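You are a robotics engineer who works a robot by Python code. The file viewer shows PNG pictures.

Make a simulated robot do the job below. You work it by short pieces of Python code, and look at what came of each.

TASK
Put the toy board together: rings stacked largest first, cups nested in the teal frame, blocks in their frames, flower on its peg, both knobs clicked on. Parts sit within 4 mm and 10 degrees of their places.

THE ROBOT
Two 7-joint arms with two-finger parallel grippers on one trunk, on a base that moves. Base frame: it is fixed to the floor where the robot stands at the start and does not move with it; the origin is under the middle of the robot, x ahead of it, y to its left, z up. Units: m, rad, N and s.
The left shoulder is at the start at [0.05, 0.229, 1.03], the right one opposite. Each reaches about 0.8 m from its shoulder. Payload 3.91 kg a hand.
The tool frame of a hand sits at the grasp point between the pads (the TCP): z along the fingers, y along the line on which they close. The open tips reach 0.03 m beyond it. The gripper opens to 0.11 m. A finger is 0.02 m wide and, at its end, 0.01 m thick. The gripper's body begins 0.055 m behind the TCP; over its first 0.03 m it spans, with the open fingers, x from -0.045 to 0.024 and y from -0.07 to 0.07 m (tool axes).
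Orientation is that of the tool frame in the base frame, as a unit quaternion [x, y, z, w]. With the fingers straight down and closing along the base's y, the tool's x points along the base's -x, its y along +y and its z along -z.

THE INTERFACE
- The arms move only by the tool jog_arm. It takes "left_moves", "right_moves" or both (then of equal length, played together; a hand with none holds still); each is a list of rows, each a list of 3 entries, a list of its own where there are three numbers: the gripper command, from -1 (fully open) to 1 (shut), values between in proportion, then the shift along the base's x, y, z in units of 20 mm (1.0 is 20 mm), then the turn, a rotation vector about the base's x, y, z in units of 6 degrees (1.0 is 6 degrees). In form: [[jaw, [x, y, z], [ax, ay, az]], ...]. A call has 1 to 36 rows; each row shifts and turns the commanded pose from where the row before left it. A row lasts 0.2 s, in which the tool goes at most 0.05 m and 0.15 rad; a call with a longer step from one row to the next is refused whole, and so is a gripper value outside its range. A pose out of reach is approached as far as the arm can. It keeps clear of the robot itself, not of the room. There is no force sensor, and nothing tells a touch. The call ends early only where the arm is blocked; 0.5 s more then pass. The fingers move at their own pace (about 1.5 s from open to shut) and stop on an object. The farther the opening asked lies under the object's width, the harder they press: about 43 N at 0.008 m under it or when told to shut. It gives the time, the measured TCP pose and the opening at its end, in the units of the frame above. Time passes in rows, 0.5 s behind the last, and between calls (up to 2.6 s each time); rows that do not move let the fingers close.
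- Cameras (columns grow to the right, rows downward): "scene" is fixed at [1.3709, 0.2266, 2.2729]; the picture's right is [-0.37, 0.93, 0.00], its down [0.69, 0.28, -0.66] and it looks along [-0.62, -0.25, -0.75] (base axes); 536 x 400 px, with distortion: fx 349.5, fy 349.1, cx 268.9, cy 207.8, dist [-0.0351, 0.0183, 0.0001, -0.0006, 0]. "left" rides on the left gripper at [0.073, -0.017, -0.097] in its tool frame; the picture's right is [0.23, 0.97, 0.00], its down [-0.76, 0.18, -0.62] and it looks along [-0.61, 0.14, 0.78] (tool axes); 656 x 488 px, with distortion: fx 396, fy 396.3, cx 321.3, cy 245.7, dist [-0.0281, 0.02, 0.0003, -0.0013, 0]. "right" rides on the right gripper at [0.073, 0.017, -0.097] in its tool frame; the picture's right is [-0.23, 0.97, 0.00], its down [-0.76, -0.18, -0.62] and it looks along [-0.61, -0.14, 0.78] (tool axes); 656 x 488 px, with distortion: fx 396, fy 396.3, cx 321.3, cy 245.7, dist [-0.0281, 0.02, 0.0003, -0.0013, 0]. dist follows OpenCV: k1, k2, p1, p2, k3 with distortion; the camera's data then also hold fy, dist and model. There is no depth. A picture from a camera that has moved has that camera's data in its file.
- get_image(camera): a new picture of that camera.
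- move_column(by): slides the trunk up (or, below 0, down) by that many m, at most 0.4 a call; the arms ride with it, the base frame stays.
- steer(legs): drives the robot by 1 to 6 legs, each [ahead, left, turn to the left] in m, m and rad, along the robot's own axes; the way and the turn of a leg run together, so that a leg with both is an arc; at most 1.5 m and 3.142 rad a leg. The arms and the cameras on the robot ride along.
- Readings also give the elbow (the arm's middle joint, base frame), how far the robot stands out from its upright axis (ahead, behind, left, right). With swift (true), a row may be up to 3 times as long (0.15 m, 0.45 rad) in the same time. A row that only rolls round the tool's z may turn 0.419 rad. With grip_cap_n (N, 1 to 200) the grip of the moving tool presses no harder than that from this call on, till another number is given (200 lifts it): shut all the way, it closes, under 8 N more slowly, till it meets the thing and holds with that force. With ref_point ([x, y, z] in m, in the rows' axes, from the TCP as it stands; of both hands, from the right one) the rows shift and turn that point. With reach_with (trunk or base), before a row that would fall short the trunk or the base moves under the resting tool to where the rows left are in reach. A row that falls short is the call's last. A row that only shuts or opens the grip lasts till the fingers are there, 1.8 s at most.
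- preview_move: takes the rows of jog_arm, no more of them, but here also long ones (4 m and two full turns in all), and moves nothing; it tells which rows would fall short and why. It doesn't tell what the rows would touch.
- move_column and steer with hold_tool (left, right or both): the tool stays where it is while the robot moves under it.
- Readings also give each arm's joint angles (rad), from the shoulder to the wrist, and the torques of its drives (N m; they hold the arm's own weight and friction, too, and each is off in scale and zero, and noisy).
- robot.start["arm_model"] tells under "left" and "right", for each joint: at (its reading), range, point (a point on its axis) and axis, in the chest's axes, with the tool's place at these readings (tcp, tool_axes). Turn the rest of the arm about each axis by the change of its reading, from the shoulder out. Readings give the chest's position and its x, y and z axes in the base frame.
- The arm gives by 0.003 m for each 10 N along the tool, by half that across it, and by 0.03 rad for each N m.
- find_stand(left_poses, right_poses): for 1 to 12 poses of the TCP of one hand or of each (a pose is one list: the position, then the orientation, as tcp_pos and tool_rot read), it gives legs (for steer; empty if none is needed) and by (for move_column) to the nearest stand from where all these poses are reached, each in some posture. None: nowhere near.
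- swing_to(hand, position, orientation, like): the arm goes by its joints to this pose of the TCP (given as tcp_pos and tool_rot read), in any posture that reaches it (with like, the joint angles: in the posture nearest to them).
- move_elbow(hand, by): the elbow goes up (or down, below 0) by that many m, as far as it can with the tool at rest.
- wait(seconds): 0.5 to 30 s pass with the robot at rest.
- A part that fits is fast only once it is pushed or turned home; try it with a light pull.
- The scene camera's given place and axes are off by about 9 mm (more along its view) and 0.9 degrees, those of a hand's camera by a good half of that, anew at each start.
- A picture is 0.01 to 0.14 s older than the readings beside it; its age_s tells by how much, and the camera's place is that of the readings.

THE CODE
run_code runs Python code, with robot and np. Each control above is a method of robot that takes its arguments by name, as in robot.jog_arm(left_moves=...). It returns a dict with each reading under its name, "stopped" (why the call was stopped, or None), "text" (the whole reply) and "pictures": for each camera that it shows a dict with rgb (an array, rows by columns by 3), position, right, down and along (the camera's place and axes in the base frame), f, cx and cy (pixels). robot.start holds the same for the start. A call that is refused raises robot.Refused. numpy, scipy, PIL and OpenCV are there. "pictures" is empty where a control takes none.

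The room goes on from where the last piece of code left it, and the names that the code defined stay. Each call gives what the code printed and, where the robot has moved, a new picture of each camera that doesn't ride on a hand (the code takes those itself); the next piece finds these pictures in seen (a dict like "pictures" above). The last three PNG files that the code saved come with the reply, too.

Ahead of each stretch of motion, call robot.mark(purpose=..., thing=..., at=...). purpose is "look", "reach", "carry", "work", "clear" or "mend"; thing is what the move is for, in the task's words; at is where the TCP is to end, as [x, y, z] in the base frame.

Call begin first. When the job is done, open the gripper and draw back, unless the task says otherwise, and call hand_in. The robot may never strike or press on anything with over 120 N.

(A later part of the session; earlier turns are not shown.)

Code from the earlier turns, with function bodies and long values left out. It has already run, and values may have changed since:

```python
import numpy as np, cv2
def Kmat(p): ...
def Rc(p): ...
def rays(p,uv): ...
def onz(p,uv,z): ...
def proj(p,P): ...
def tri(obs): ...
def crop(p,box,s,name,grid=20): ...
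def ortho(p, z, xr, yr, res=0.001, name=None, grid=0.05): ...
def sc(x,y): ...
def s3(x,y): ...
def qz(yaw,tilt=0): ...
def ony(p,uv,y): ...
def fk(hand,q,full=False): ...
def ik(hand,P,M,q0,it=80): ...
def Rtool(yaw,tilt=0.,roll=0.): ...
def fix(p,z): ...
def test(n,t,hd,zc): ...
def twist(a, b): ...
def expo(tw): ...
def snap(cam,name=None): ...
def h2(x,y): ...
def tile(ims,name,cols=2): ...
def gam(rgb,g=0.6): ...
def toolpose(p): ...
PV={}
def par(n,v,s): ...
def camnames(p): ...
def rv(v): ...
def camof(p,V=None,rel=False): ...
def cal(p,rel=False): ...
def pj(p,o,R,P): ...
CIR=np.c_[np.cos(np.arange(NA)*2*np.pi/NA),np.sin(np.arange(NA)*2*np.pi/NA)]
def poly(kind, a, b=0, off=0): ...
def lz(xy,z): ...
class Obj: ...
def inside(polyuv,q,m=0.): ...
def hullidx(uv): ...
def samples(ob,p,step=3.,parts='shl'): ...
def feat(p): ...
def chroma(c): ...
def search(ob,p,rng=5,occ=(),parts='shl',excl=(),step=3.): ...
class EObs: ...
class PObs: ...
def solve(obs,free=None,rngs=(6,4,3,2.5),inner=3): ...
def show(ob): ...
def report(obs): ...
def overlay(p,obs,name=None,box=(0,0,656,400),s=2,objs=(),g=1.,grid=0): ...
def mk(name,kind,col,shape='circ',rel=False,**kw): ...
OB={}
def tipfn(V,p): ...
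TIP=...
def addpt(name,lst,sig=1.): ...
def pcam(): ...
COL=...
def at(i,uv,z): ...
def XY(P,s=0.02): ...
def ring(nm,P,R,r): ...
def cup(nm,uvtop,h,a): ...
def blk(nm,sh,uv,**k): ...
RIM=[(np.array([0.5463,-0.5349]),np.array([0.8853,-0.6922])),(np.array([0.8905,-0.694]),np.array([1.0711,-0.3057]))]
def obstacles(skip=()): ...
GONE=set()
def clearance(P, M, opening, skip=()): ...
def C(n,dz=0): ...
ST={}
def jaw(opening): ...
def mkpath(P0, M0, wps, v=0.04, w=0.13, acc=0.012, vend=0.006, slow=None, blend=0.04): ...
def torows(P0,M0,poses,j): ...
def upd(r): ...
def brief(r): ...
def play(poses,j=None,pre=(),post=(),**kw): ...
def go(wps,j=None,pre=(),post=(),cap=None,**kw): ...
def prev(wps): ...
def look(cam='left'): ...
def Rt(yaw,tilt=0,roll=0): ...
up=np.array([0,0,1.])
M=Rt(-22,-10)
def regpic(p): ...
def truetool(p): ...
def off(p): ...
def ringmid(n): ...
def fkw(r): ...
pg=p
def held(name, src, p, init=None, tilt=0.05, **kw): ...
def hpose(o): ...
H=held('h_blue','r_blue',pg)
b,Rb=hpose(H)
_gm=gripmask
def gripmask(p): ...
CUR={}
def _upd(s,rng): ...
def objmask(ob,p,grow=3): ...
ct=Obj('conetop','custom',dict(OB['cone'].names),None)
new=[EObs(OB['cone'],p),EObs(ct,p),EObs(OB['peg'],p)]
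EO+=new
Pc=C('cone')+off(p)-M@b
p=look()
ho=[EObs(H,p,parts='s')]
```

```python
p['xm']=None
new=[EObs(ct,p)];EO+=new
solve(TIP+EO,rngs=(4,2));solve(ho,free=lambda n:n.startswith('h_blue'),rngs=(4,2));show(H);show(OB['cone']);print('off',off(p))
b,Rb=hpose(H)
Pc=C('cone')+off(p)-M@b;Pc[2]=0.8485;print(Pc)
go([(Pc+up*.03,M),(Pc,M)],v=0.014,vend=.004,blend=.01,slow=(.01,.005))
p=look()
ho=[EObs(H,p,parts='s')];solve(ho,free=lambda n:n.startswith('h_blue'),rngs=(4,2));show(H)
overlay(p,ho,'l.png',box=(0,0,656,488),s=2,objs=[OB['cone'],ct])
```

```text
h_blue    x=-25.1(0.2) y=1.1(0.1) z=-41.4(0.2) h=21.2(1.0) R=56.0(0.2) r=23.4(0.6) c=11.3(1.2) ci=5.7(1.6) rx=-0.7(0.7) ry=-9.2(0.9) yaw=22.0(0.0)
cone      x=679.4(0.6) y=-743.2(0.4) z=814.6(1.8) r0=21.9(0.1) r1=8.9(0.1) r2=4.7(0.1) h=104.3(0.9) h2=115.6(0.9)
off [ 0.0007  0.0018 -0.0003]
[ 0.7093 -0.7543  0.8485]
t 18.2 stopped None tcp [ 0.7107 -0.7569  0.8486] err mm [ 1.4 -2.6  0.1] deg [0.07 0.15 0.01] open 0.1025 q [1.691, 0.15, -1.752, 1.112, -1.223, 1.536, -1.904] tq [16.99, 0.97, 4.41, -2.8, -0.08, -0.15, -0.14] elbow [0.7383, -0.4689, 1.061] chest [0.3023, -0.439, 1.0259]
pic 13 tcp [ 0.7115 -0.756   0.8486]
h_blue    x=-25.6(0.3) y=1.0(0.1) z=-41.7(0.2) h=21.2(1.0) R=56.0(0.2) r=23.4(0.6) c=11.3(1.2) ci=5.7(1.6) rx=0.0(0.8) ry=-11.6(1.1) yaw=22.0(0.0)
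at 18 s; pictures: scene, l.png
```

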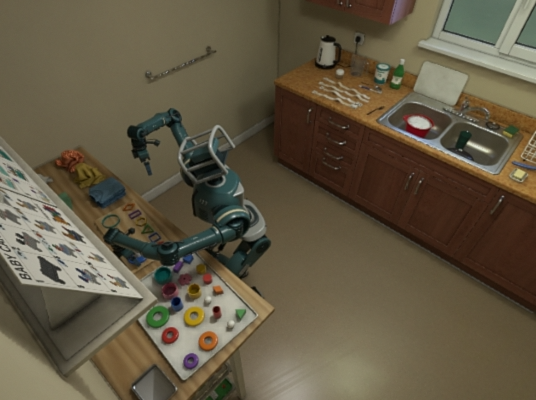

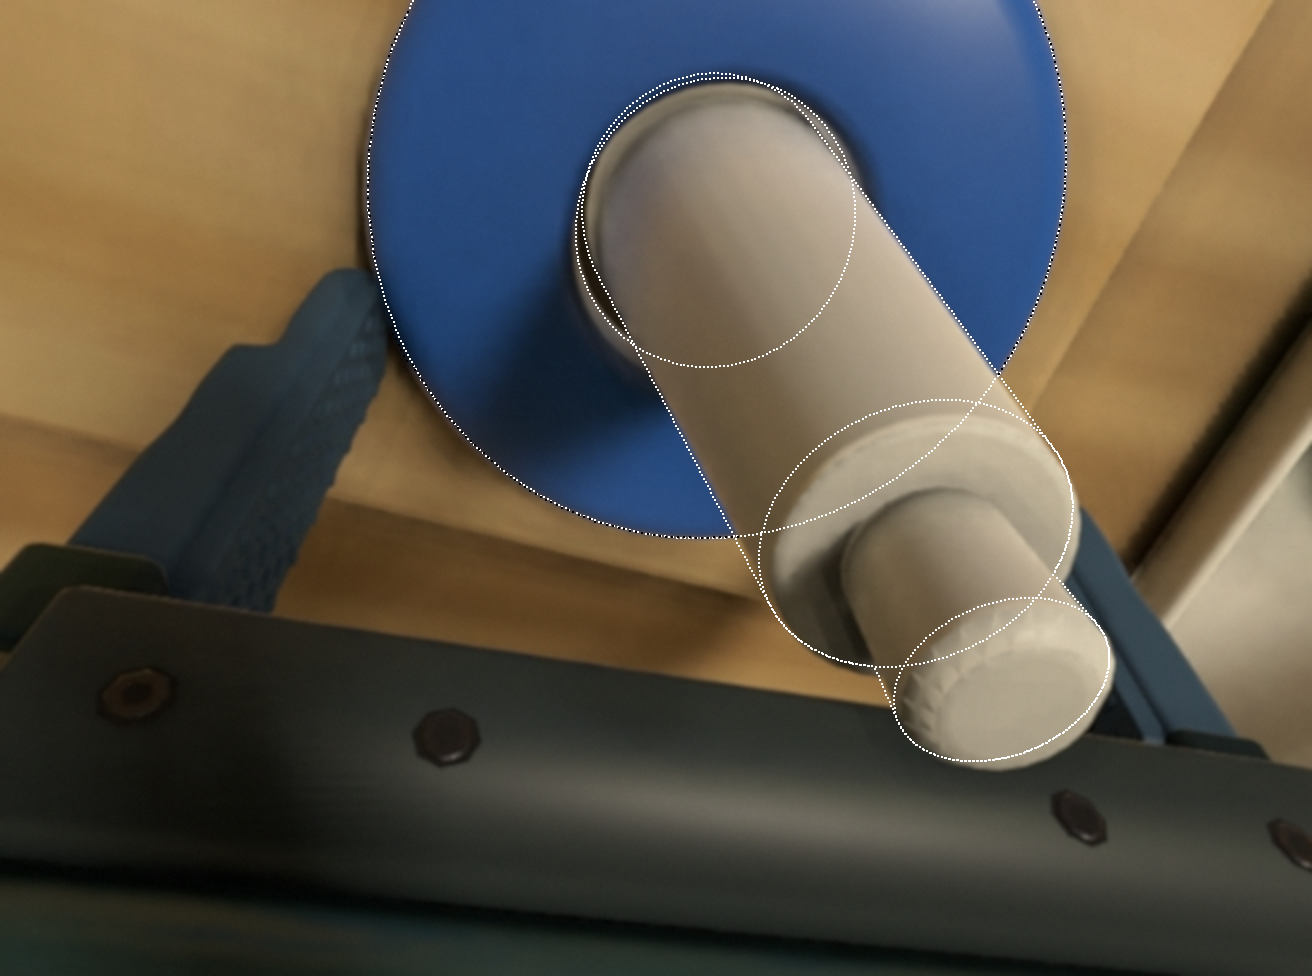

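```python
OB['h_blue'].rel=True
back=-M[:,0]*[1,1,0]
robot.mark(purpose='clear',thing='largest ring (blue)',at=(ST['P']+up*.125).tolist())
P0_=ST['P'].copy()
poses=[(P0_-up*.0012,M),(P0_-up*.0012,M)]+mkpath(P0_-up*.0012,M,[(P0_+up*.012+back*.004,M),(P0_+up*.125+back*.004,M)],v=.035,vend=.015,blend=.01)
play(poses,j=[1]+[-1]*(len(poses)-1))
p=look()
par('rh2',.017,.003)
def placed(nm,z):
    o=mk('s_'+nm,'ring',COL[nm],**XY(C('cone'),.003),z=(z,.005),h='rh',R='r_%s.R'%nm,r='r_%s.r'%nm,c='rc',ci='rci');GONE.add('s_'+nm);return o
S=placed('blue',.812)
new=[EObs(S,p,parts='s'),EObs(ct,p),EObs(OB['peg'],p),EObs(OB['c_teal'],p)];EO+=new[:3]
solve(TIP+EO,rngs=(6,3,2));report(new);pcam();show(S);show(OB['cone']);show(OB['r_blue'])
overlay(p,new,'l.png',box=(0,0,656,400),s=2)
for yaw in range(-60,60,10):
    Mx=Rt(yaw,-10);P=C('r_green',.0105)-Mx@np.array([.019,0,.026])
    print(yaw,clearance(P,Mx,.11,['r_green']),end='; ')
```

```text
t 20.6 stopped None tcp [ 0.7147 -0.7559  0.9742] err mm [ 1.7 -0.1  0.7] deg [0.07 0.15 0.01] open 0.1098 q [1.871, 0.115, -1.642, 0.988, -1.134, 1.768, -1.93] tq [16.4, 1.01, 3.92, -2.95, -0.16, -0.24, -0.1] elbow [0.724, -0.4708, 1.1153] chest [0.3024, -0.439, 1.0259]
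pic 14 tcp [ 0.7141 -0.7555  0.9748]
s_blue@14 n142 0.19 | conetop@14 n77 0.26 | peg@14 n27 0.13 | c_teal@14 n0 0.00
L [-5.0559 -1.2059  0.6656 -4.8811 -0.7819  1.49  ] [0.252  1.0412 1.3248 1.4898 1.3597 1.3806]
R [-2.0152  2.0779  9.7931 -1.3993 -7.3533 -1.4365] [0.3415 1.0605 1.3226 1.9472 1.9833 1.3815]
ztip 0.029184840559968332 0.009549632882726474 {'sM_0': np.float64(-0.7), 'sM_1': np.float64(1.2), 'sM_2': np.float64(0.5), 'sA_0': 0.0, 'sA_1': 0.0, 'sA_2': 0.0}
s_blue    x=679.7(0.6) y=-743.4(0.4) z=811.9(1.8) h=20.9(1.0) R=55.9(0.2) r=23.3(0.6) c=10.9(1.2) ci=5.7(1.6)
cone      x=679.5(0.5) y=-743.2(0.4) z=814.5(1.7) r0=21.9(0.1) r1=8.9(0.1) r2=4.7(0.1) h=104.4(0.9) h2=115.5(0.9)
r_blue    x=857.8(0.6) y=-588.5(0.4) z=799.0(1.7) h=20.9(1.0) R=55.9(0.2) r=23.3(0.6) c=10.9(1.2) ci=5.7(1.6)
-60 (np.float64(0.0040999999999999995), 'rim'); -50 (np.float64(0.0112), 'rim'); -40 (np.float64(0.013900000000000001), 'r_red'); -30 (np.float64(0.0073), 'r_red'); -20 (np.float64(0.0045), 'r_red'); -10 (np.float64(0.0009), 'r_red'); 0 (np.float64(0.0001), 'r_red'); 10 (np.float64(0.0040999999999999995), 'rim'); 20 (np.float64(0.0), 'rim'); 30 (np.float64(0.0), 'rim'); 40 (np.float64(0.0), 'rim'); 50 (np.float64(0.0), 'rim');
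at 21 s; pictures: scene, l.png
```

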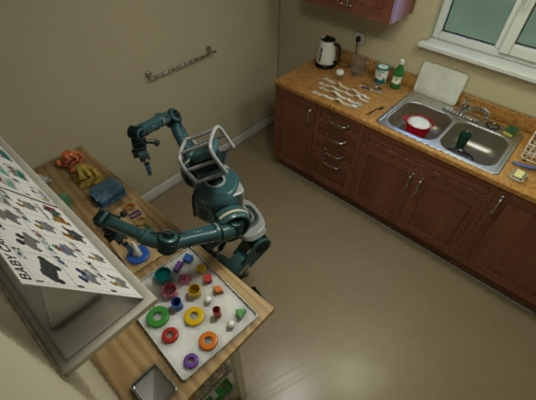

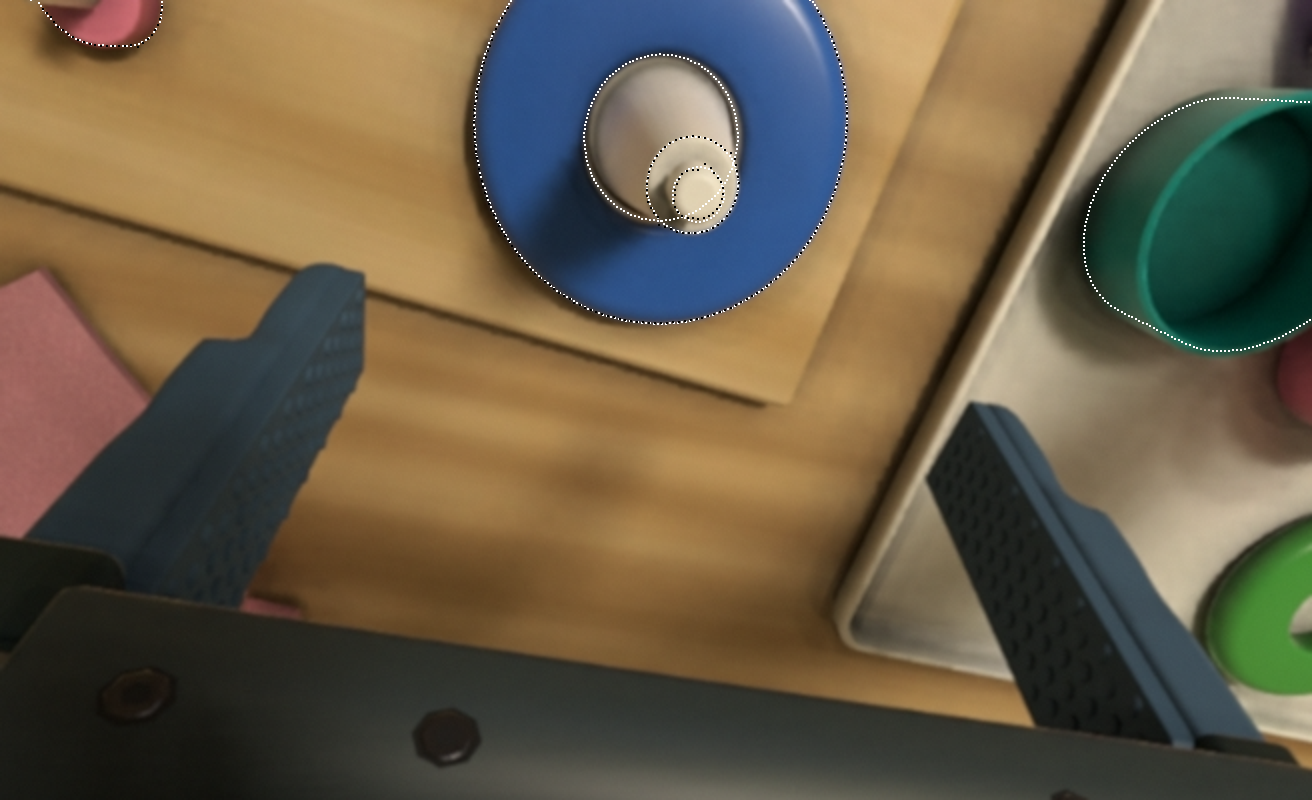

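```python
ring('yellow',(0.859,-0.325),.046,.019);ring('purple',(1.034,-0.241),.031,.013)
par('zt2',0.8015,0.002)
for n,o in OB.items():
    if n[:2] in('c_','b_'): o.names['z']='zt2'
mk('k2','cup',None,**XY(at(0,(1083,418),.82)),z='zt2',h=(.035,.01),a=(.017,.005));mk('k1','cup',None,x=(.835,.02),y=(-.148,.02),z='zt2',h=(.035,.01),a=(.017,.005))
mk('b_green','block',COL['green'],'tri',x=(.77,.02),y=(-.135,.02),z='zt2',h='bh',a=(.0137,.001),yaw=(0,.5))
mk('flower0','cup',None,**XY(at(0,(784,360),.812)),z='zt2',h=(.014,.01),a=(.034,.005))
RIM+=[(np.array([1.0711,-0.3057]),np.array([1.112,-0.222])),(np.array([1.112,-0.222]),np.array([0.752,-0.058])),(np.array([0.752,-0.058]),np.array([0.54,-0.52]))]
def q7at(P,M):
    r=ST['r'];CA=np.array(r['chest axes']);ch=np.array(r['chest position'])
    q,e=ik('left',CA@(P-ch),CA@M,r['left_joint angles'],40);return q,e
def scan(n,op,tilt,cx,yaws,dz=.0105,cz=.026):
    for yaw in yaws:
        Mx=Rt(yaw,tilt);P=C(n,dz)-Mx@np.array([cx,0,cz]);c=clearance(P,Mx,op,[n]);q,e=q7at(P,Mx)
        print('%d:%.0f %s q7=%.2f%s'%(yaw,c[0]*1000,c[1],q[6],'!' if e>.002 else ''),end='; ')
    print('\n')
scan('r_green',.11,-10,.019,range(-50,200,10));GONE.add('r_green')
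scan('r_yellow',.104,0,0,range(-30,150,10));GONE.add('r_yellow')
scan('r_orange',.096,0,0,range(-10,150,10));GONE.add('r_orange')
scan('r_red',.086,0,0,range(-10,150,10));GONE.add('r_red')
scan('r_purple',.076,0,0,range(0,150,10))
GONE-={'r_green','r_yellow','r_orange','r_red'}
```

```text
-50:11 rim q7=-2.94; -40:14 r_red q7=-2.80; -30:7 r_red q7=-2.65; -20:4 r_red q7=-2.49; -10:1 r_red q7=-2.34; 0:0 r_red q7=-2.17; 10:4 rim q7=-2.00; 20:0 rim q7=-1.83; 30:0 rim q7=-1.65; 40:0 rim q7=-1.47; 50:0 rim q7=-1.28; 60:0 c_blue q7=-1.09; 70:0 c_blue q7=-0.89; 80:0 c_blue q7=-0.69; 90:0 c_blue q7=-0.48; 100:7 c_blue q7=-0.28; 110:8 r_red q7=-0.06; 120:1 r_red q7=0.15; 130:0 r_red q7=0.36; 140:4 r_red q7=0.57; 150:6 r_red q7=0.78; 160:12 r_red q7=-2.98!; 170:20 r_red q7=-2.98!; 180:12 c_blue q7=-2.98!; 190:1 c_blue q7=-2.98!; 

-30:7 c_blue q7=-2.58; -20:0 c_blue q7=-2.41; -10:0 c_blue q7=-2.23; 0:0 c_blue q7=-2.06; 10:2 c_blue q7=-1.88; 20:10 c_blue q7=-1.71; 30:19 c_red q7=-1.53; 40:21 c_red q7=-1.36; 50:11 k2 q7=-1.19; 60:4 k2 q7=-1.01; 70:4 k2 q7=-0.84; 80:3 k2 q7=-0.66; 90:7 k2 q7=-0.49; 100:16 c_yellow q7=-0.31; 110:14 c_yellow q7=-0.14; 120:15 c_yellow q7=0.04; 130:15 c_yellow q7=0.21; 140:17 c_blue q7=0.39; 

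-10:8 rim q7=-2.68; 0:10 rim q7=-2.50; 10:13 rim q7=-2.33; 20:18 rim q7=-2.15; 30:25 rim q7=-1.98; 40:26 r_purple q7=-1.80; 50:19 r_purple q7=-1.63; 60:14 r_purple q7=-1.45; 70:14 r_purple q7=-1.28; 80:14 r_purple q7=-1.10; 90:14 r_purple q7=-0.93; 100:18 r_purple q7=-0.76; 110:19 rim q7=-0.58; 120:14 rim q7=-0.41; 130:10 rim q7=-0.23; 140:8 rim q7=-0.06; 

-10:36 rim q7=-2.43; 0:28 rim q7=-2.26; 10:20 rim q7=-2.08; 20:14 rim q7=-1.91; 30:10 rim q7=-1.74; 40:6 rim q7=-1.56; 50:5 rim q7=-1.39; 60:5 rim q7=-1.21; 70:5 rim q7=-1.04; 80:5 rim q7=-0.86; 90:6 rim q7=-0.69; 100:10 rim q7=-0.51; 110:14 rim q7=-0.34; 120:20 rim q7=-0.17; 130:28 rim q7=0.01; 140:36 rim q7=0.18; 

0:1 rim q7=-2.71; 10:4 rim q7=-2.54; 20:8 rim q7=-2.36; 30:13 rim q7=-2.19; 40:13 rim q7=-2.01; 50:12 rim q7=-1.84; 60:12 rim q7=-1.67; 70:12 rim q7=-1.49; 80:12 rim q7=-1.32; 90:13 rim q7=-1.14; 100:14 rim q7=-0.97; 110:8 rim q7=-0.79; 120:4 rim q7=-0.62; 130:1 rim q7=-0.44; 140:0 rim q7=-0.27;
at 21 s; pictures: none, as the robot has not moved
```

```python
M=Rt(-38,-10);P=ringmid('r_green')-M@np.array([.020,0,.028]);P[2]=.8355;print(P)
robot.mark(purpose='reach',thing='green ring',at=P.tolist())
go([(np.r_[P[:2],.955],M),(P+up*.04,M)],blend=0.07)
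p=look();new=[EObs(OB['r_green'],p,parts='s'),EObs(OB['r_red'],p,parts='s')];EO+=new
solve(TIP+EO,rngs=(8,3,2));report(new);show(OB['r_green']);show(OB['r_red']);print('off',off(p))
overlay(p,new,'l.png',box=(0,0,656,400),s=2)
```

```text
[ 0.9399 -0.4871  0.8355]
t 23.6 stopped None tcp [ 0.9424 -0.4881  0.8753] err mm [ 2.5 -1.  -0.2] deg [ 0.08  0.04 -0.07] open 0.1098 q [1.751, 0.845, -1.768, 1.185, -1.377, 1.723, -2.786] tq [15.4, -1.47, 4.26, -2.19, -0.17, -0.1, -0.1] elbow [0.7947, -0.2621, 1.0617] chest [0.2999, -0.4398, 1.0277]
pic 15 tcp [ 0.9412 -0.4882  0.8756]
r_green@15 n199 0.29 | r_red@15 n140 0.45
r_green   x=919.8(0.6) y=-472.6(0.5) z=802.6(1.4) h=18.2(0.9) R=50.2(0.1) r=20.8(0.8) c=7.3(0.9) ci=3.9(1.4)
r_red     x=971.4(0.8) y=-378.8(0.7) z=802.6(1.4) h=18.2(0.9) R=35.3(0.1) r=14.6(1.0) c=7.3(0.9) ci=3.9(1.4)
off [-0.0024  0.0003  0.0018]
at 24 s; pictures: scene, l.png
```

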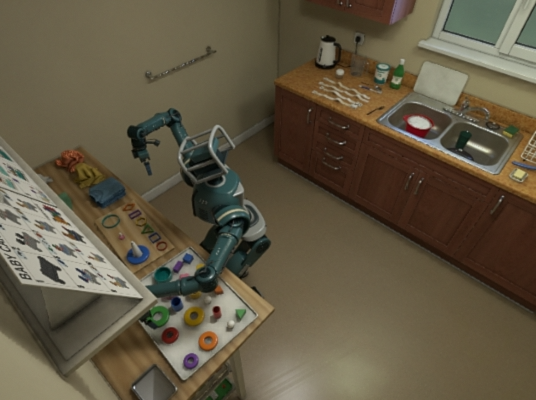

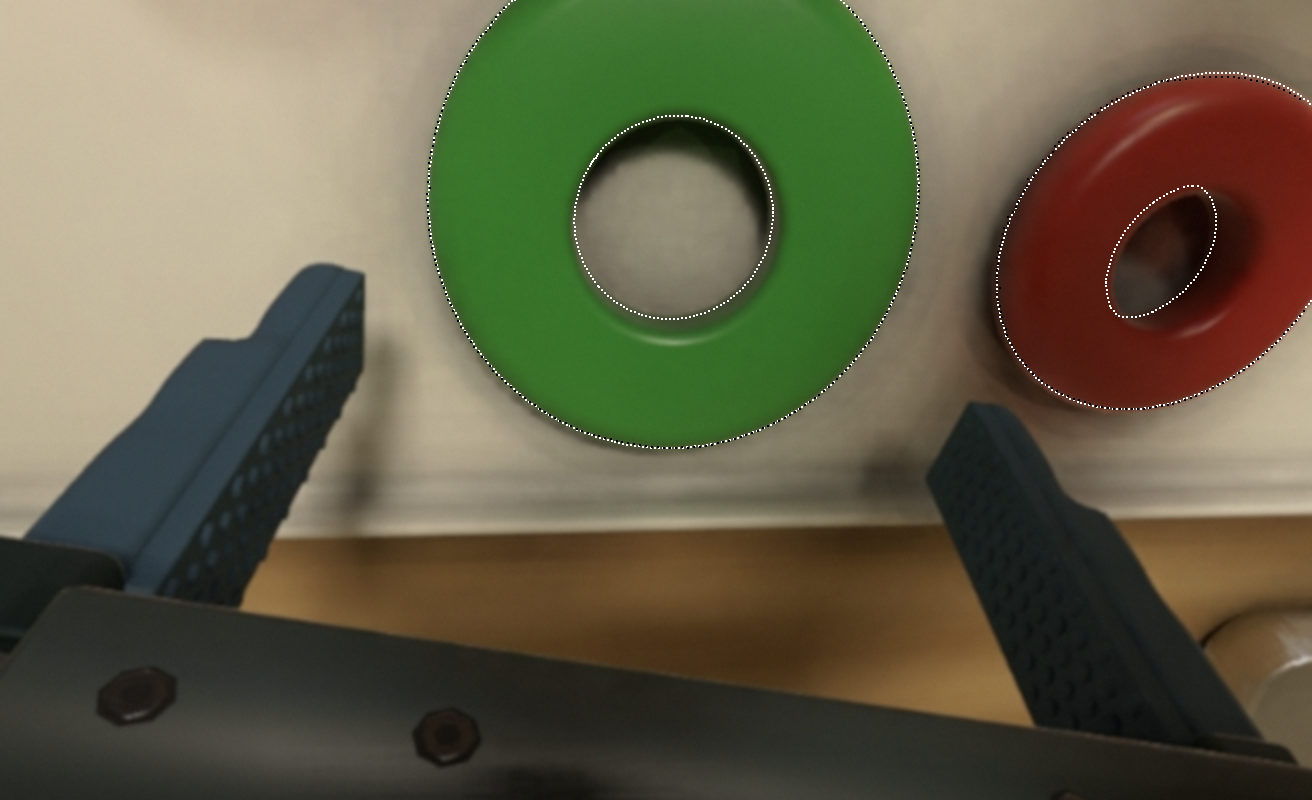

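```python
pcam();show(OB['cone']);show(OB['s_blue'])
o_=off(p)*[.7,.7,0]
P=ringmid('r_green')+o_-M@np.array([.019,0,.028]);P[2]=.8358;print(P)
go([(P+up*.02,M),(P,M)],v=.014,vend=.005,blend=.01,post=[1],cap=25)
pg=look()
H=held('h_green','r_green',pg);ho=[EObs(H,pg,parts='s')]
solve(ho,free=lambda n:n.startswith('h_green'),rngs=(10,4,2));show(H);report(ho)
b,Rb=hpose(H);print(b,'axis in world',M@Rb[:,2])
overlay(pg,ho,'l.png',box=(0,0,656,400),s=2)
```

```text
L [-5.1958 -0.9454  0.0862 -5.7604  0.0218  2.07  ] [0.239  0.8548 1.0722 1.4068 1.2638 1.3235]
R [-2.0784  2.4143  9.3254 -1.7554 -6.8779 -1.5241] [0.341  0.8873 1.0877 1.935  1.9784 1.3574]
ztip 0.02856360567804986 0.009554459964269763 {'sM_0': np.float64(-0.3), 'sM_1': np.float64(1.1), 'sM_2': np.float64(-0.2), 'sA_0': 0.0, 'sA_1': 0.0, 'sA_2': 0.0}
cone      x=679.7(0.5) y=-743.2(0.4) z=815.3(1.4) r0=21.9(0.1) r1=8.9(0.1) r2=4.8(0.1) h=104.2(0.9) h2=115.3(0.9)
s_blue    x=679.8(0.5) y=-743.5(0.4) z=815.5(1.6) h=18.2(0.9) R=55.6(0.2) r=23.3(0.6) c=7.3(0.9) ci=3.9(1.4)
[ 0.9367 -0.4869  0.8358]
t 25.7 stopped None tcp [ 0.9377 -0.4869  0.8352] err mm [ 1.   0.  -0.6] deg [ 0.08  0.04 -0.07] open 0.0972 q [1.681, 0.86, -1.775, 1.22, -1.398, 1.644, -2.772] tq [14.72, 0.15, 4.58, -1.72, -0.21, -0.07, -0.07] elbow [0.7944, -0.2605, 1.0488] chest [0.2998, -0.4399, 1.0277]
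pic 16 tcp [ 0.9368 -0.4863  0.8349]
h_green   x=-16.9(0.1) y=0.4(0.1) z=-35.4(0.2) h=18.2(0.9) R=50.2(0.1) r=20.8(0.8) c=7.3(0.9) ci=3.9(1.4) rx=0.1(0.6) ry=-9.2(0.7) yaw=38.1(0.0)
h_green@16 n218 0.20
[0.0169 0.0004 0.0354] axis in world [ 0.0101 -0.009   0.9999]
at 26 s; pictures: scene, l.png
```

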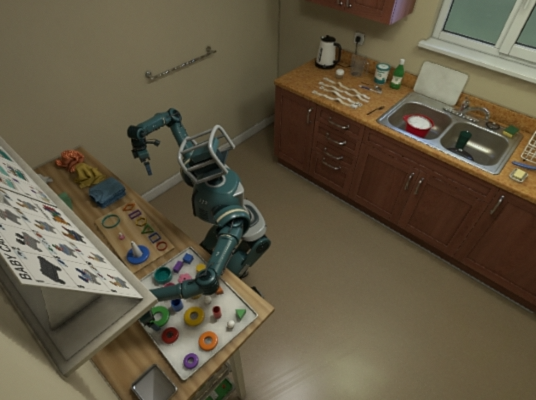

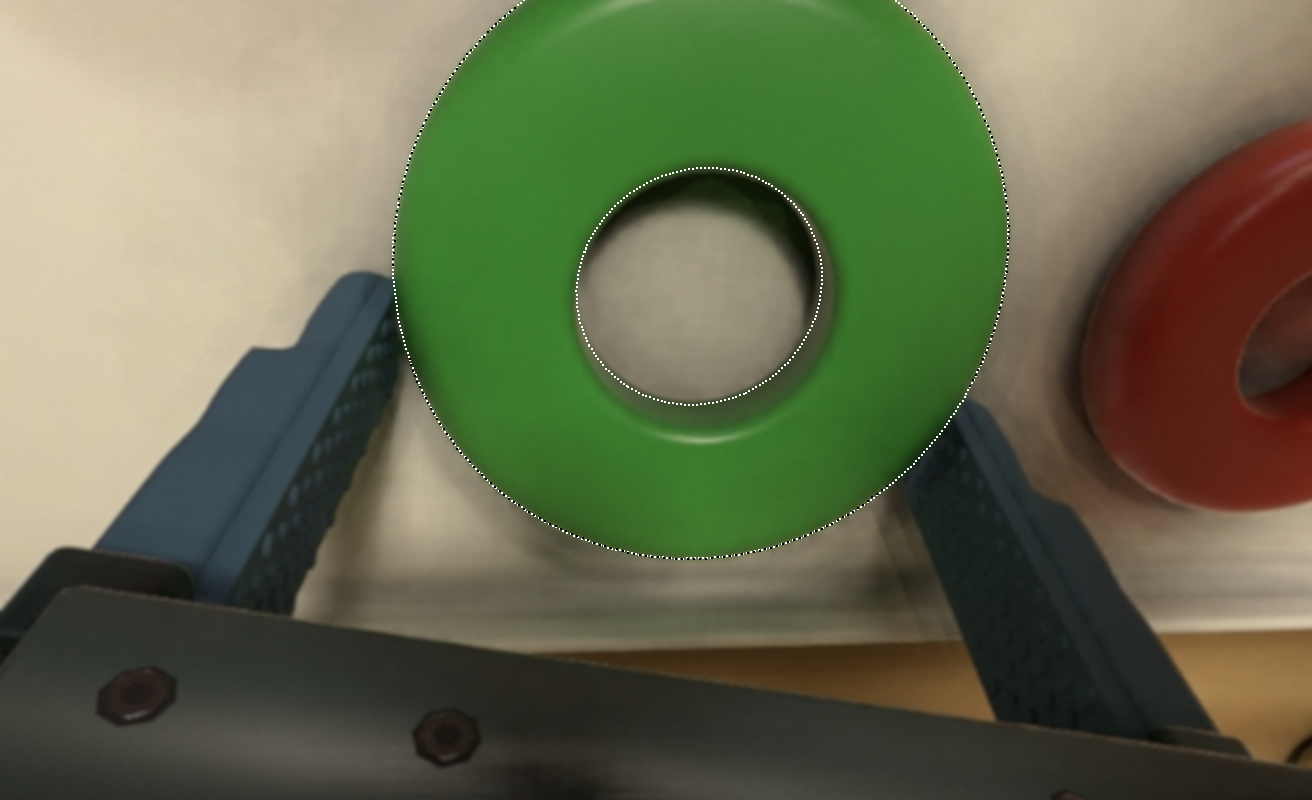

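```python
GONE.add('r_green')
def ring_carry(H,zseat,Mp=None,stop=.045,name='ring',zlift=None):
    Mp=ST['M'] if Mp is None else Mp
    b,Rb=hpose(H);Pc=np.r_[C('cone')[:2],zseat]-Mp@b;zt=Pc[2]+(0.931+0.020-zseat)
    robot.mark(purpose='carry',thing=name,at=Pc.tolist())
    go([(np.r_[ST['P'][:2],zlift or zt],ST['M']),(np.r_[Pc[:2],zt+.006],Mp),(Pc+up*stop,Mp)],v=0.04,blend=[0.07,0.022],slow=(.05,.02))
    p=look()
    ho=[EObs(H,p,parts='s')];solve(ho,free=lambda n:n.startswith(H.name),rngs=(6,3,2));show(H)
    new=[EObs(ct,p)];solve(new,free=lambda n:n.startswith('p%d_'%p['id']),rngs=(8,4,2));report(ho+new);print('off',off(p))
    overlay(p,ho+new,'l.png',box=(0,0,656,400),s=2)
    return p
p=ring_carry(H,.8325,name='green ring')
```

```text
t 29.9 stopped None tcp [ 0.6983 -0.7578  0.9098] err mm [ 0.9 -0.3  0.3] deg [ 0.08  0.04 -0.07] open 0.0972 q [1.792, 0.106, -1.709, 1.077, -1.178, 1.672, -2.154] tq [17.46, 2.24, 4.26, -2.74, -0.12, -0.05, -0.1] elbow [0.7259, -0.4768, 1.0903] chest [0.3007, -0.44, 1.024]
pic 17 tcp [ 0.6984 -0.758   0.9106]
h_green   x=-16.9(0.1) y=0.4(0.1) z=-35.4(0.2) h=18.2(0.9) R=50.2(0.1) r=20.8(0.8) c=7.3(0.9) ci=3.9(1.4) rx=-0.1(0.6) ry=-9.5(0.8) yaw=38.1(0.0)
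h_green@17 n218 0.23 | conetop@17 n109 0.40
off [-0.0018  0.0001  0.0003]
at 30 s; pictures: scene, l.png
```

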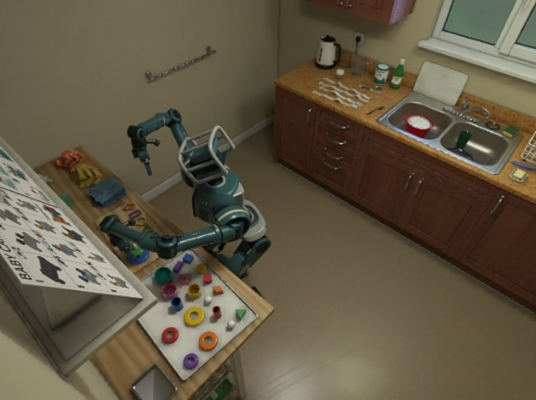

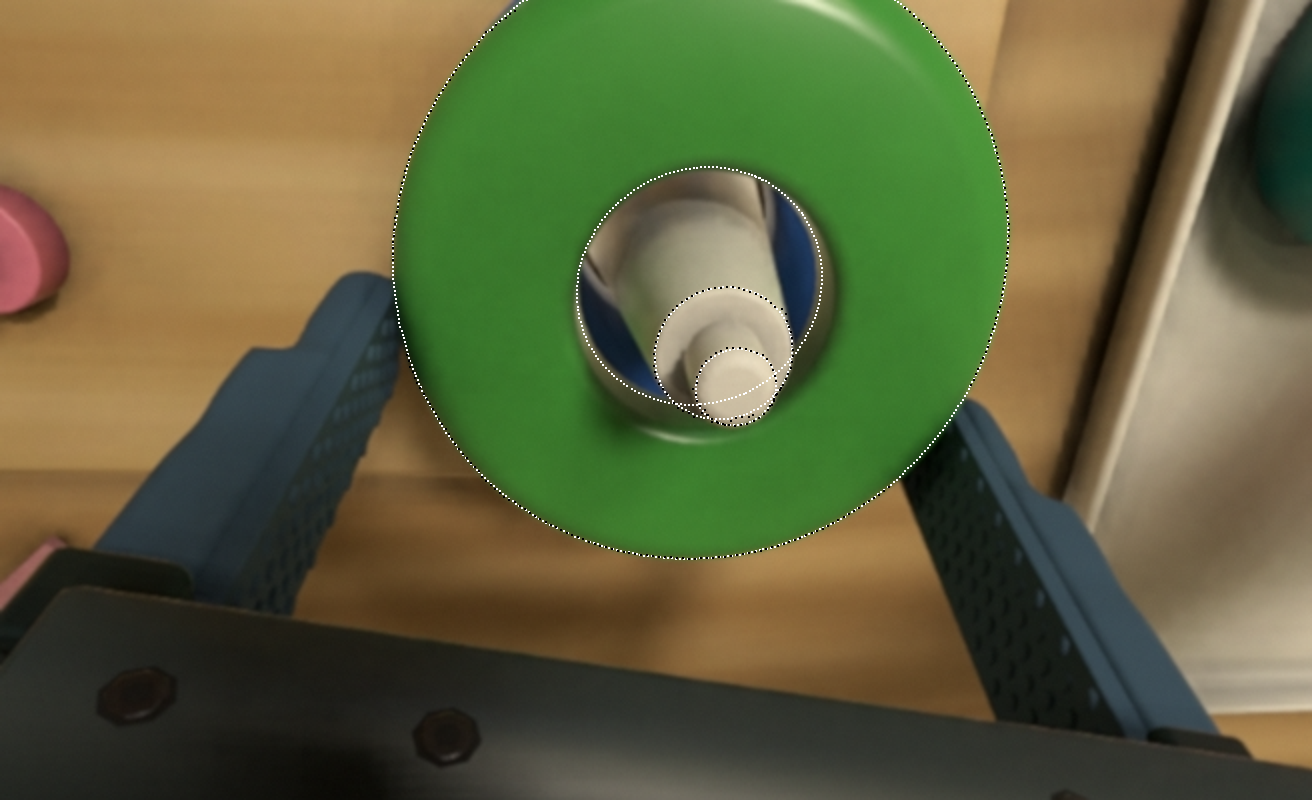

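```python
def ring_set(H,p,zseat,opening,nm,k=.8):
    Mp=ST['M'];b,Rb=hpose(H);Pc=np.r_[C('cone')[:2],zseat]+off(p)*k-Mp@b
    go([(Pc+up*.022,Mp),(Pc,Mp)],v=0.016,vend=.004,blend=.01,slow=(.008,.005))
    return Pc
def release(opening,rise,thing,shift=np.zeros(3),j2=None):
    P=ST['P'].copy();Mp=ST['M'];robot.mark(purpose='clear',thing=thing,at=(P+up*rise+shift).tolist())
    go([(P+up*rise+shift,Mp)],j=jaw(opening),pre=[jaw(opening)],v=.035,vend=.015)
ring_set(H,p,.8325,.11,'green')
p=look();overlay(p,[],'r.png',objs=[H,ct],box=(100,0,656,400),s=2)
release(.11,.112,'green ring')
p=look();S=placed('green',.8325)
new=[EObs(S,p,parts='s'),EObs(OB['s_blue'],p,parts='s',occ=[S]),EObs(ct,p),EObs(OB['peg'],p)];EO+=new
solve(TIP+EO,rngs=(6,3,2));report(new);show(S);show(OB['s_blue']);show(OB['cone'])
overlay(p,new,'l.png',box=(0,0,656,400),s=2)
```

```text
t 31.2 stopped None tcp [ 0.6964 -0.7584  0.8645] err mm [ 0.4 -0.9 -0.2] deg [ 0.08  0.04 -0.07] open 0.0972 q [1.721, 0.112, -1.737, 1.112, -1.223, 1.599, -2.14] tq [16.37, 1.06, 3.94, -2.64, -0.14, -0.15, -0.1] elbow [0.7361, -0.4785, 1.0678] chest [0.3007, -0.4399, 1.024]
pic 18 tcp [ 0.6964 -0.7574  0.8643]
t 33.5 stopped None tcp [ 0.6931 -0.7556  0.9778] err mm [-2.9  1.9  1.1] deg [-0.03  0.08 -0.06] open 0.1098 q [1.883, 0.077, -1.635, 1.004, -1.138, 1.801, -2.155] tq [16.16, 1.42, 3.62, -3.58, -0.13, -0.07, -0.09] elbow [0.7142, -0.4799, 1.1186] chest [0.3008, -0.4399, 1.024]
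pic 19 tcp [ 0.6944 -0.7567  0.9773]
s_green@19 n176 0.25 | s_blue@19 n69 0.10 | conetop@19 n69 0.23 | peg@19 n58 0.11
s_green   x=678.3(0.5) y=-743.6(0.4) z=834.6(1.5) h=16.7(0.9) R=50.1(0.1) r=20.3(0.8) c=6.0(0.8) ci=3.3(1.3)
s_blue    x=680.2(0.5) y=-743.4(0.4) z=816.2(1.5) h=16.7(0.9) R=55.6(0.1) r=22.9(0.6) c=6.0(0.8) ci=3.3(1.3)
cone      x=679.9(0.5) y=-743.2(0.3) z=815.1(1.3) r0=21.9(0.1) r1=9.0(0.1) r2=4.7(0.1) h=104.0(0.9) h2=115.3(0.8)
at 34 s; pictures: scene, r.png, l.png
```

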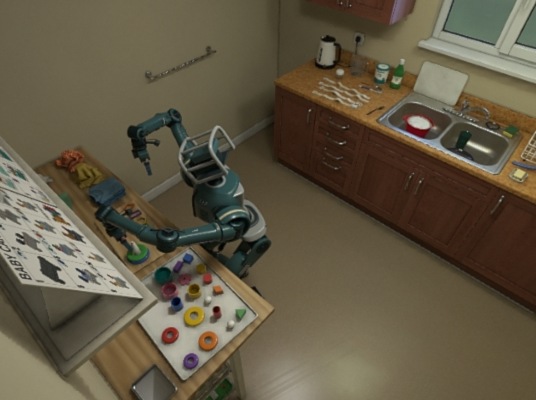

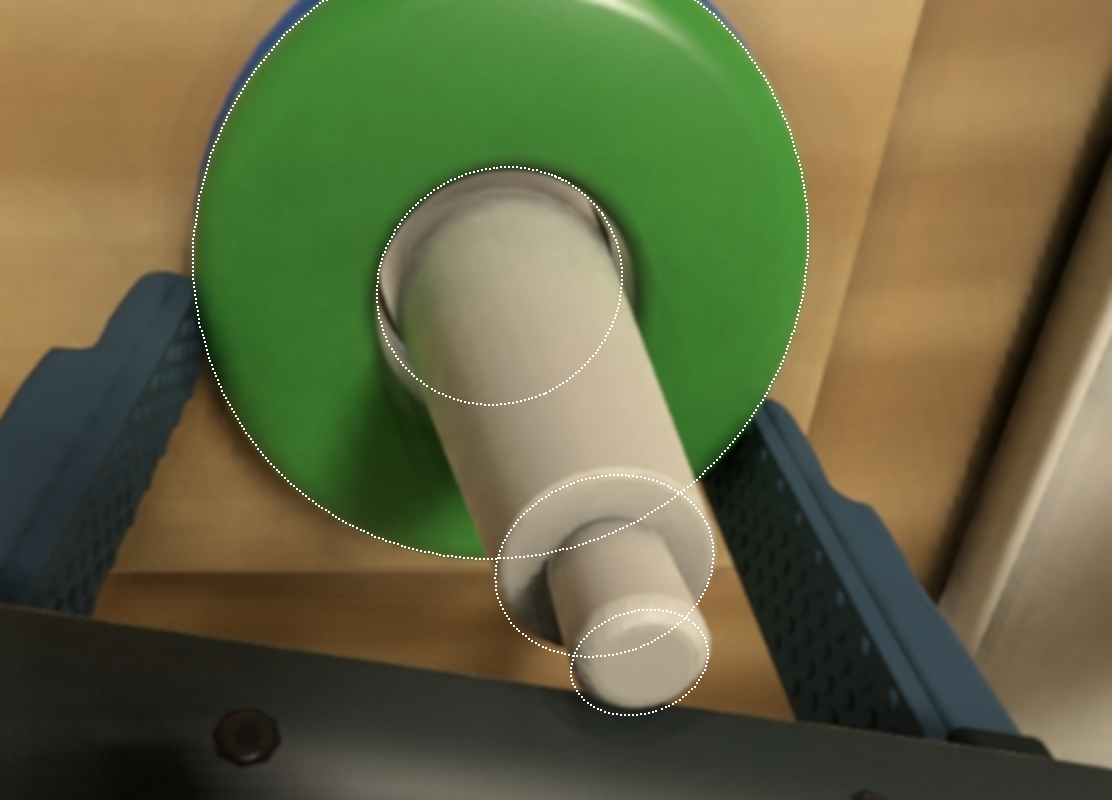

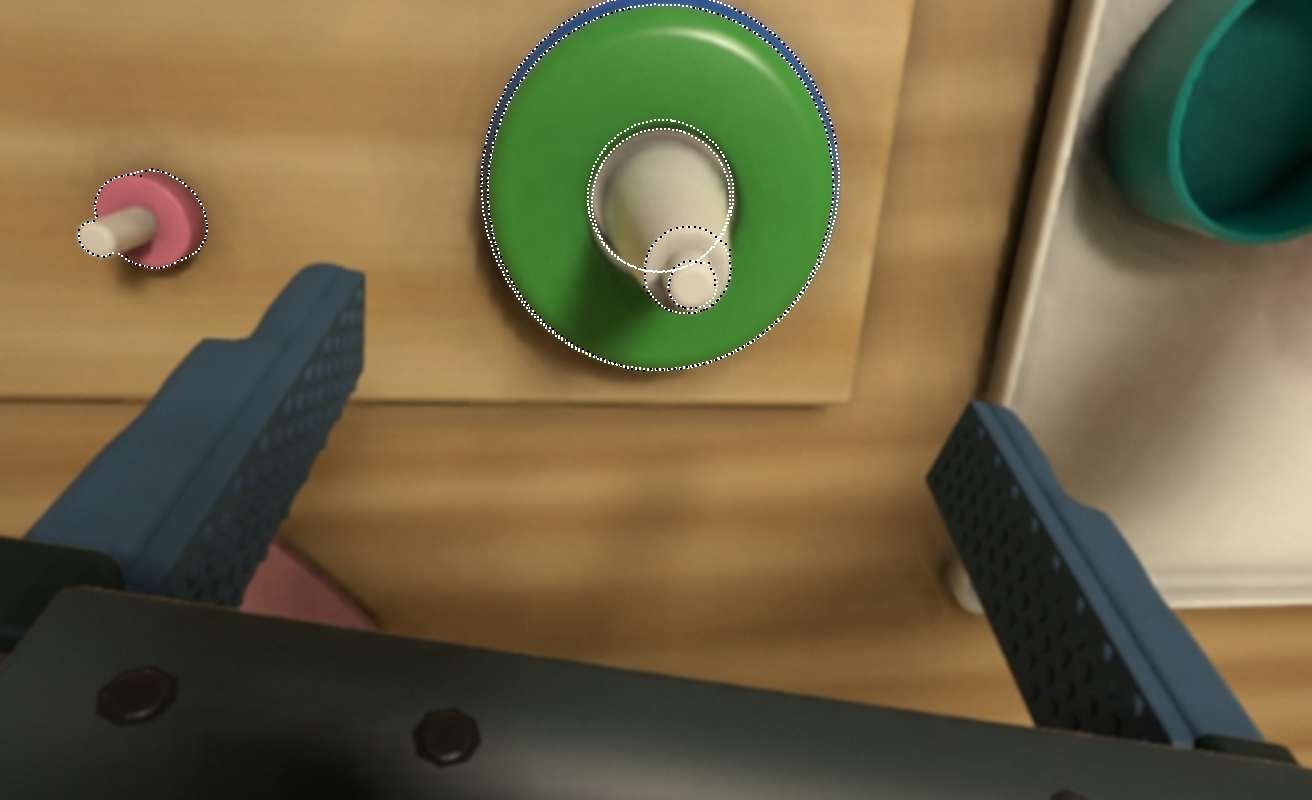

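```python
def hover(P,M,opening,thing,h=.065,zt=.96):
    robot.mark(purpose='reach',thing=thing,at=list(map(float,P)))
    go([(np.r_[P[:2],max(zt,P[2]+h+.04)],M),(P+up*h,M)],j=jaw(opening),blend=0.06)
    return look()
M=Rt(32);P=np.r_[C('r_yellow')[:2],.8355]
p=hover(P,M,.106,'yellow ring')
new=[EObs(OB['r_yellow'],p,parts='s')]
solve(new,free=lambda n:n in('r_yellow.x','r_yellow.y','r_yellow.R'),rngs=(20,10,4,2));report(new);show(OB['r_yellow'])
overlay(p,new,'l.png',box=(0,0,656,400),s=2,objs=[OB[n] for n in('r_red','r_orange','r_purple','c_red','c_blue')])
```

```text
t 37.1 stopped None tcp [ 0.861  -0.3252  0.899 ] err mm [ 2.  -0.2 -1.5] deg [-0.11 -0.03 -0.06] open 0.1058 q [2.03, 1.539, -1.829, 1.927, -1.487, 1.752, -1.503] tq [7.85, -4.77, 4.72, -2.25, -0.25, -0.19, -0.04] elbow [0.7032, -0.0745, 1.0337] chest [0.3007, -0.44, 1.0244]
pic 20 tcp [ 0.8601 -0.324   0.8989]
r_yellow@20 n199 0.18
r_yellow  x=858.3(0.1) y=-323.3(0.1) z=803.3(1.4) h=16.7(0.9) R=45.3(0.1) r=19.0(0.0) c=6.0(0.8) ci=3.3(1.3)
at 37 s; pictures: scene, l.png
```

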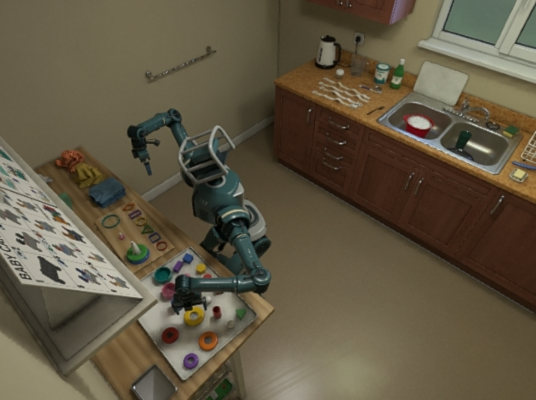

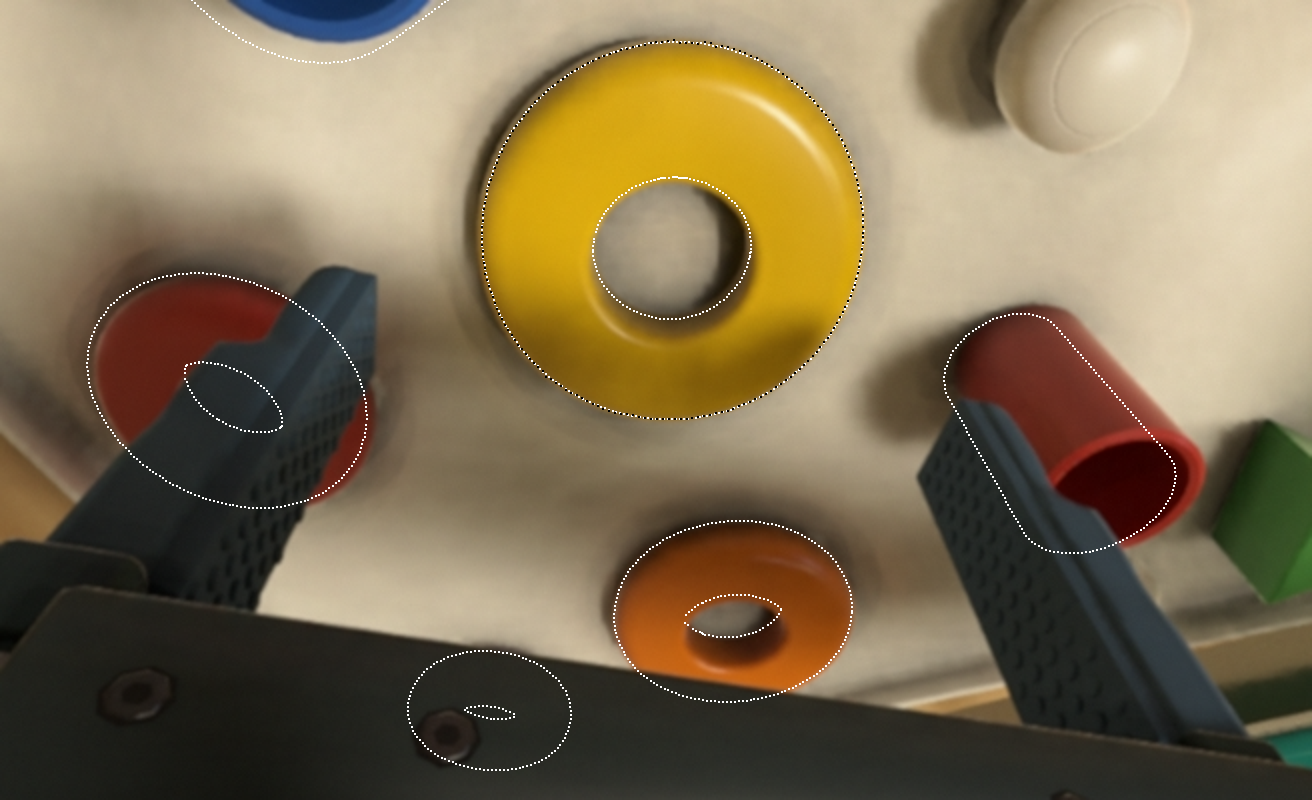

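```python
def ring_pick(nm,p,z=.8355):
    Mp=ST['M'];n='r_'+nm;P=np.r_[C(n)[:2]+off(p)[:2]*.7,z]
    go([(P+up*.025,Mp),(P,Mp)],v=.02,vend=.005,blend=.015,slow=(.01,.008),post=[1],cap=25)
    pg=look();H=held('h_'+nm,n,pg);ho=[EObs(H,pg,parts='s')]
    solve(ho,free=lambda m:m.startswith(H.name),rngs=(10,4,2));show(H);report(ho);GONE.add(n)
    overlay(pg,ho,'r.png',box=(100,0,556,350),s=1.5)
    assert abs(ST['open']-2*PV[n+'.R'])<.006
    return H
new+=[EObs(OB['r_red'],p,parts='s'),EObs(OB['r_orange'],p,parts='s')];EO+=new
solve(TIP+EO,rngs=(6,3,2));report(new);pcam();[show(OB[n]) for n in('r_yellow','r_red','r_orange')];print('off',off(p))
H=ring_pick('yellow',p)
p=ring_carry(H,.8500,name='yellow ring',stop=.04)
```

```text
r_yellow@20 n199 0.17 | r_red@20 n61 0.39 | r_orange@20 n73 0.23
L [-5.2247 -0.958   0.0295 -5.7573  0.3413  1.5875] [0.2227 0.8053 1.013  1.2727 1.1532 1.191 ]
R [-2.0154  2.5085  9.3204 -1.0823 -7.288  -1.8805] [0.3384 0.8356 1.0299 1.8961 1.9572 1.337 ]
ztip 0.028564775551432425 0.0095574174066215 {'sM_0': np.float64(-0.5), 'sM_1': np.float64(1.5), 'sM_2': np.float64(-0.3), 'sA_0': 0.0, 'sA_1': 0.0, 'sA_2': 0.0}
r_yellow  x=858.5(0.6) y=-324.2(0.6) z=803.4(1.3) h=15.2(0.8) R=45.6(0.1) r=19.0(10.0) c=4.4(0.6) ci=2.8(1.3)
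r_red     x=971.7(0.6) y=-377.6(0.5) z=803.4(1.3) h=15.2(0.8) R=35.5(0.1) r=13.5(1.0) c=4.4(0.6) ci=2.8(1.3)
r_orange  x=933.4(0.7) y=-214.8(0.8) z=803.4(1.3) h=15.2(0.8) R=40.3(0.2) r=17.3(1.1) c=4.4(0.6) ci=2.8(1.3)
off [-0.0009  0.0003  0.0006]
t 39.4 stopped None tcp [ 0.8582 -0.3253  0.8371] err mm [ 0.4 -1.3  1.6] deg [-0.08 -0.14 -0.06] open 0.0909 q [1.901, 1.566, -1.897, 1.958, -1.569, 1.573, -1.503] tq [7.16, -2.81, 4.86, -0.97, -0.25, -0.2, -0.06] elbow [0.699, -0.0659, 1.0252] chest [0.3007, -0.44, 1.0244]
pic 21 tcp [ 0.8581 -0.3249  0.8362]
h_yellow  x=0.6(0.1) y=0.7(0.1) z=-32.9(0.3) h=15.2(0.8) R=45.6(0.1) r=19.0(10.0) c=4.4(0.6) ci=2.8(1.3) rx=0.2(0.4) ry=1.1(0.4) yaw=-31.9(0.0)
h_yellow@21 n216 0.19
t 43.8 stopped None tcp [ 0.6812 -0.7457  0.9219] err mm [ 1.4 -1.7 -1. ] deg [-0.11 -0.03 -0.06] open 0.0909 q [1.899, 0.19, -1.761, 1.365, -1.23, 1.52, -0.761] tq [15.44, 2.3, 4.84, -3.26, -0.26, -0.25, -0.08] elbow [0.737, -0.4485, 1.1207] chest [0.3007, -0.44, 1.0245]
pic 22 tcp [ 0.6804 -0.7453  0.9225]
h_yellow  x=-0.2(0.1) y=0.1(0.1) z=-31.9(0.3) h=15.2(0.8) R=45.6(0.1) r=19.0(10.0) c=4.4(0.6) ci=2.8(1.3) rx=0.6(0.4) ry=1.6(0.4) yaw=-31.9(0.0)
h_yellow@22 n216 0.32 | conetop@22 n71 0.55
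off [-0.0004  0.0026  0.0009]
at 44 s; pictures: scene, r.png, l.png
```

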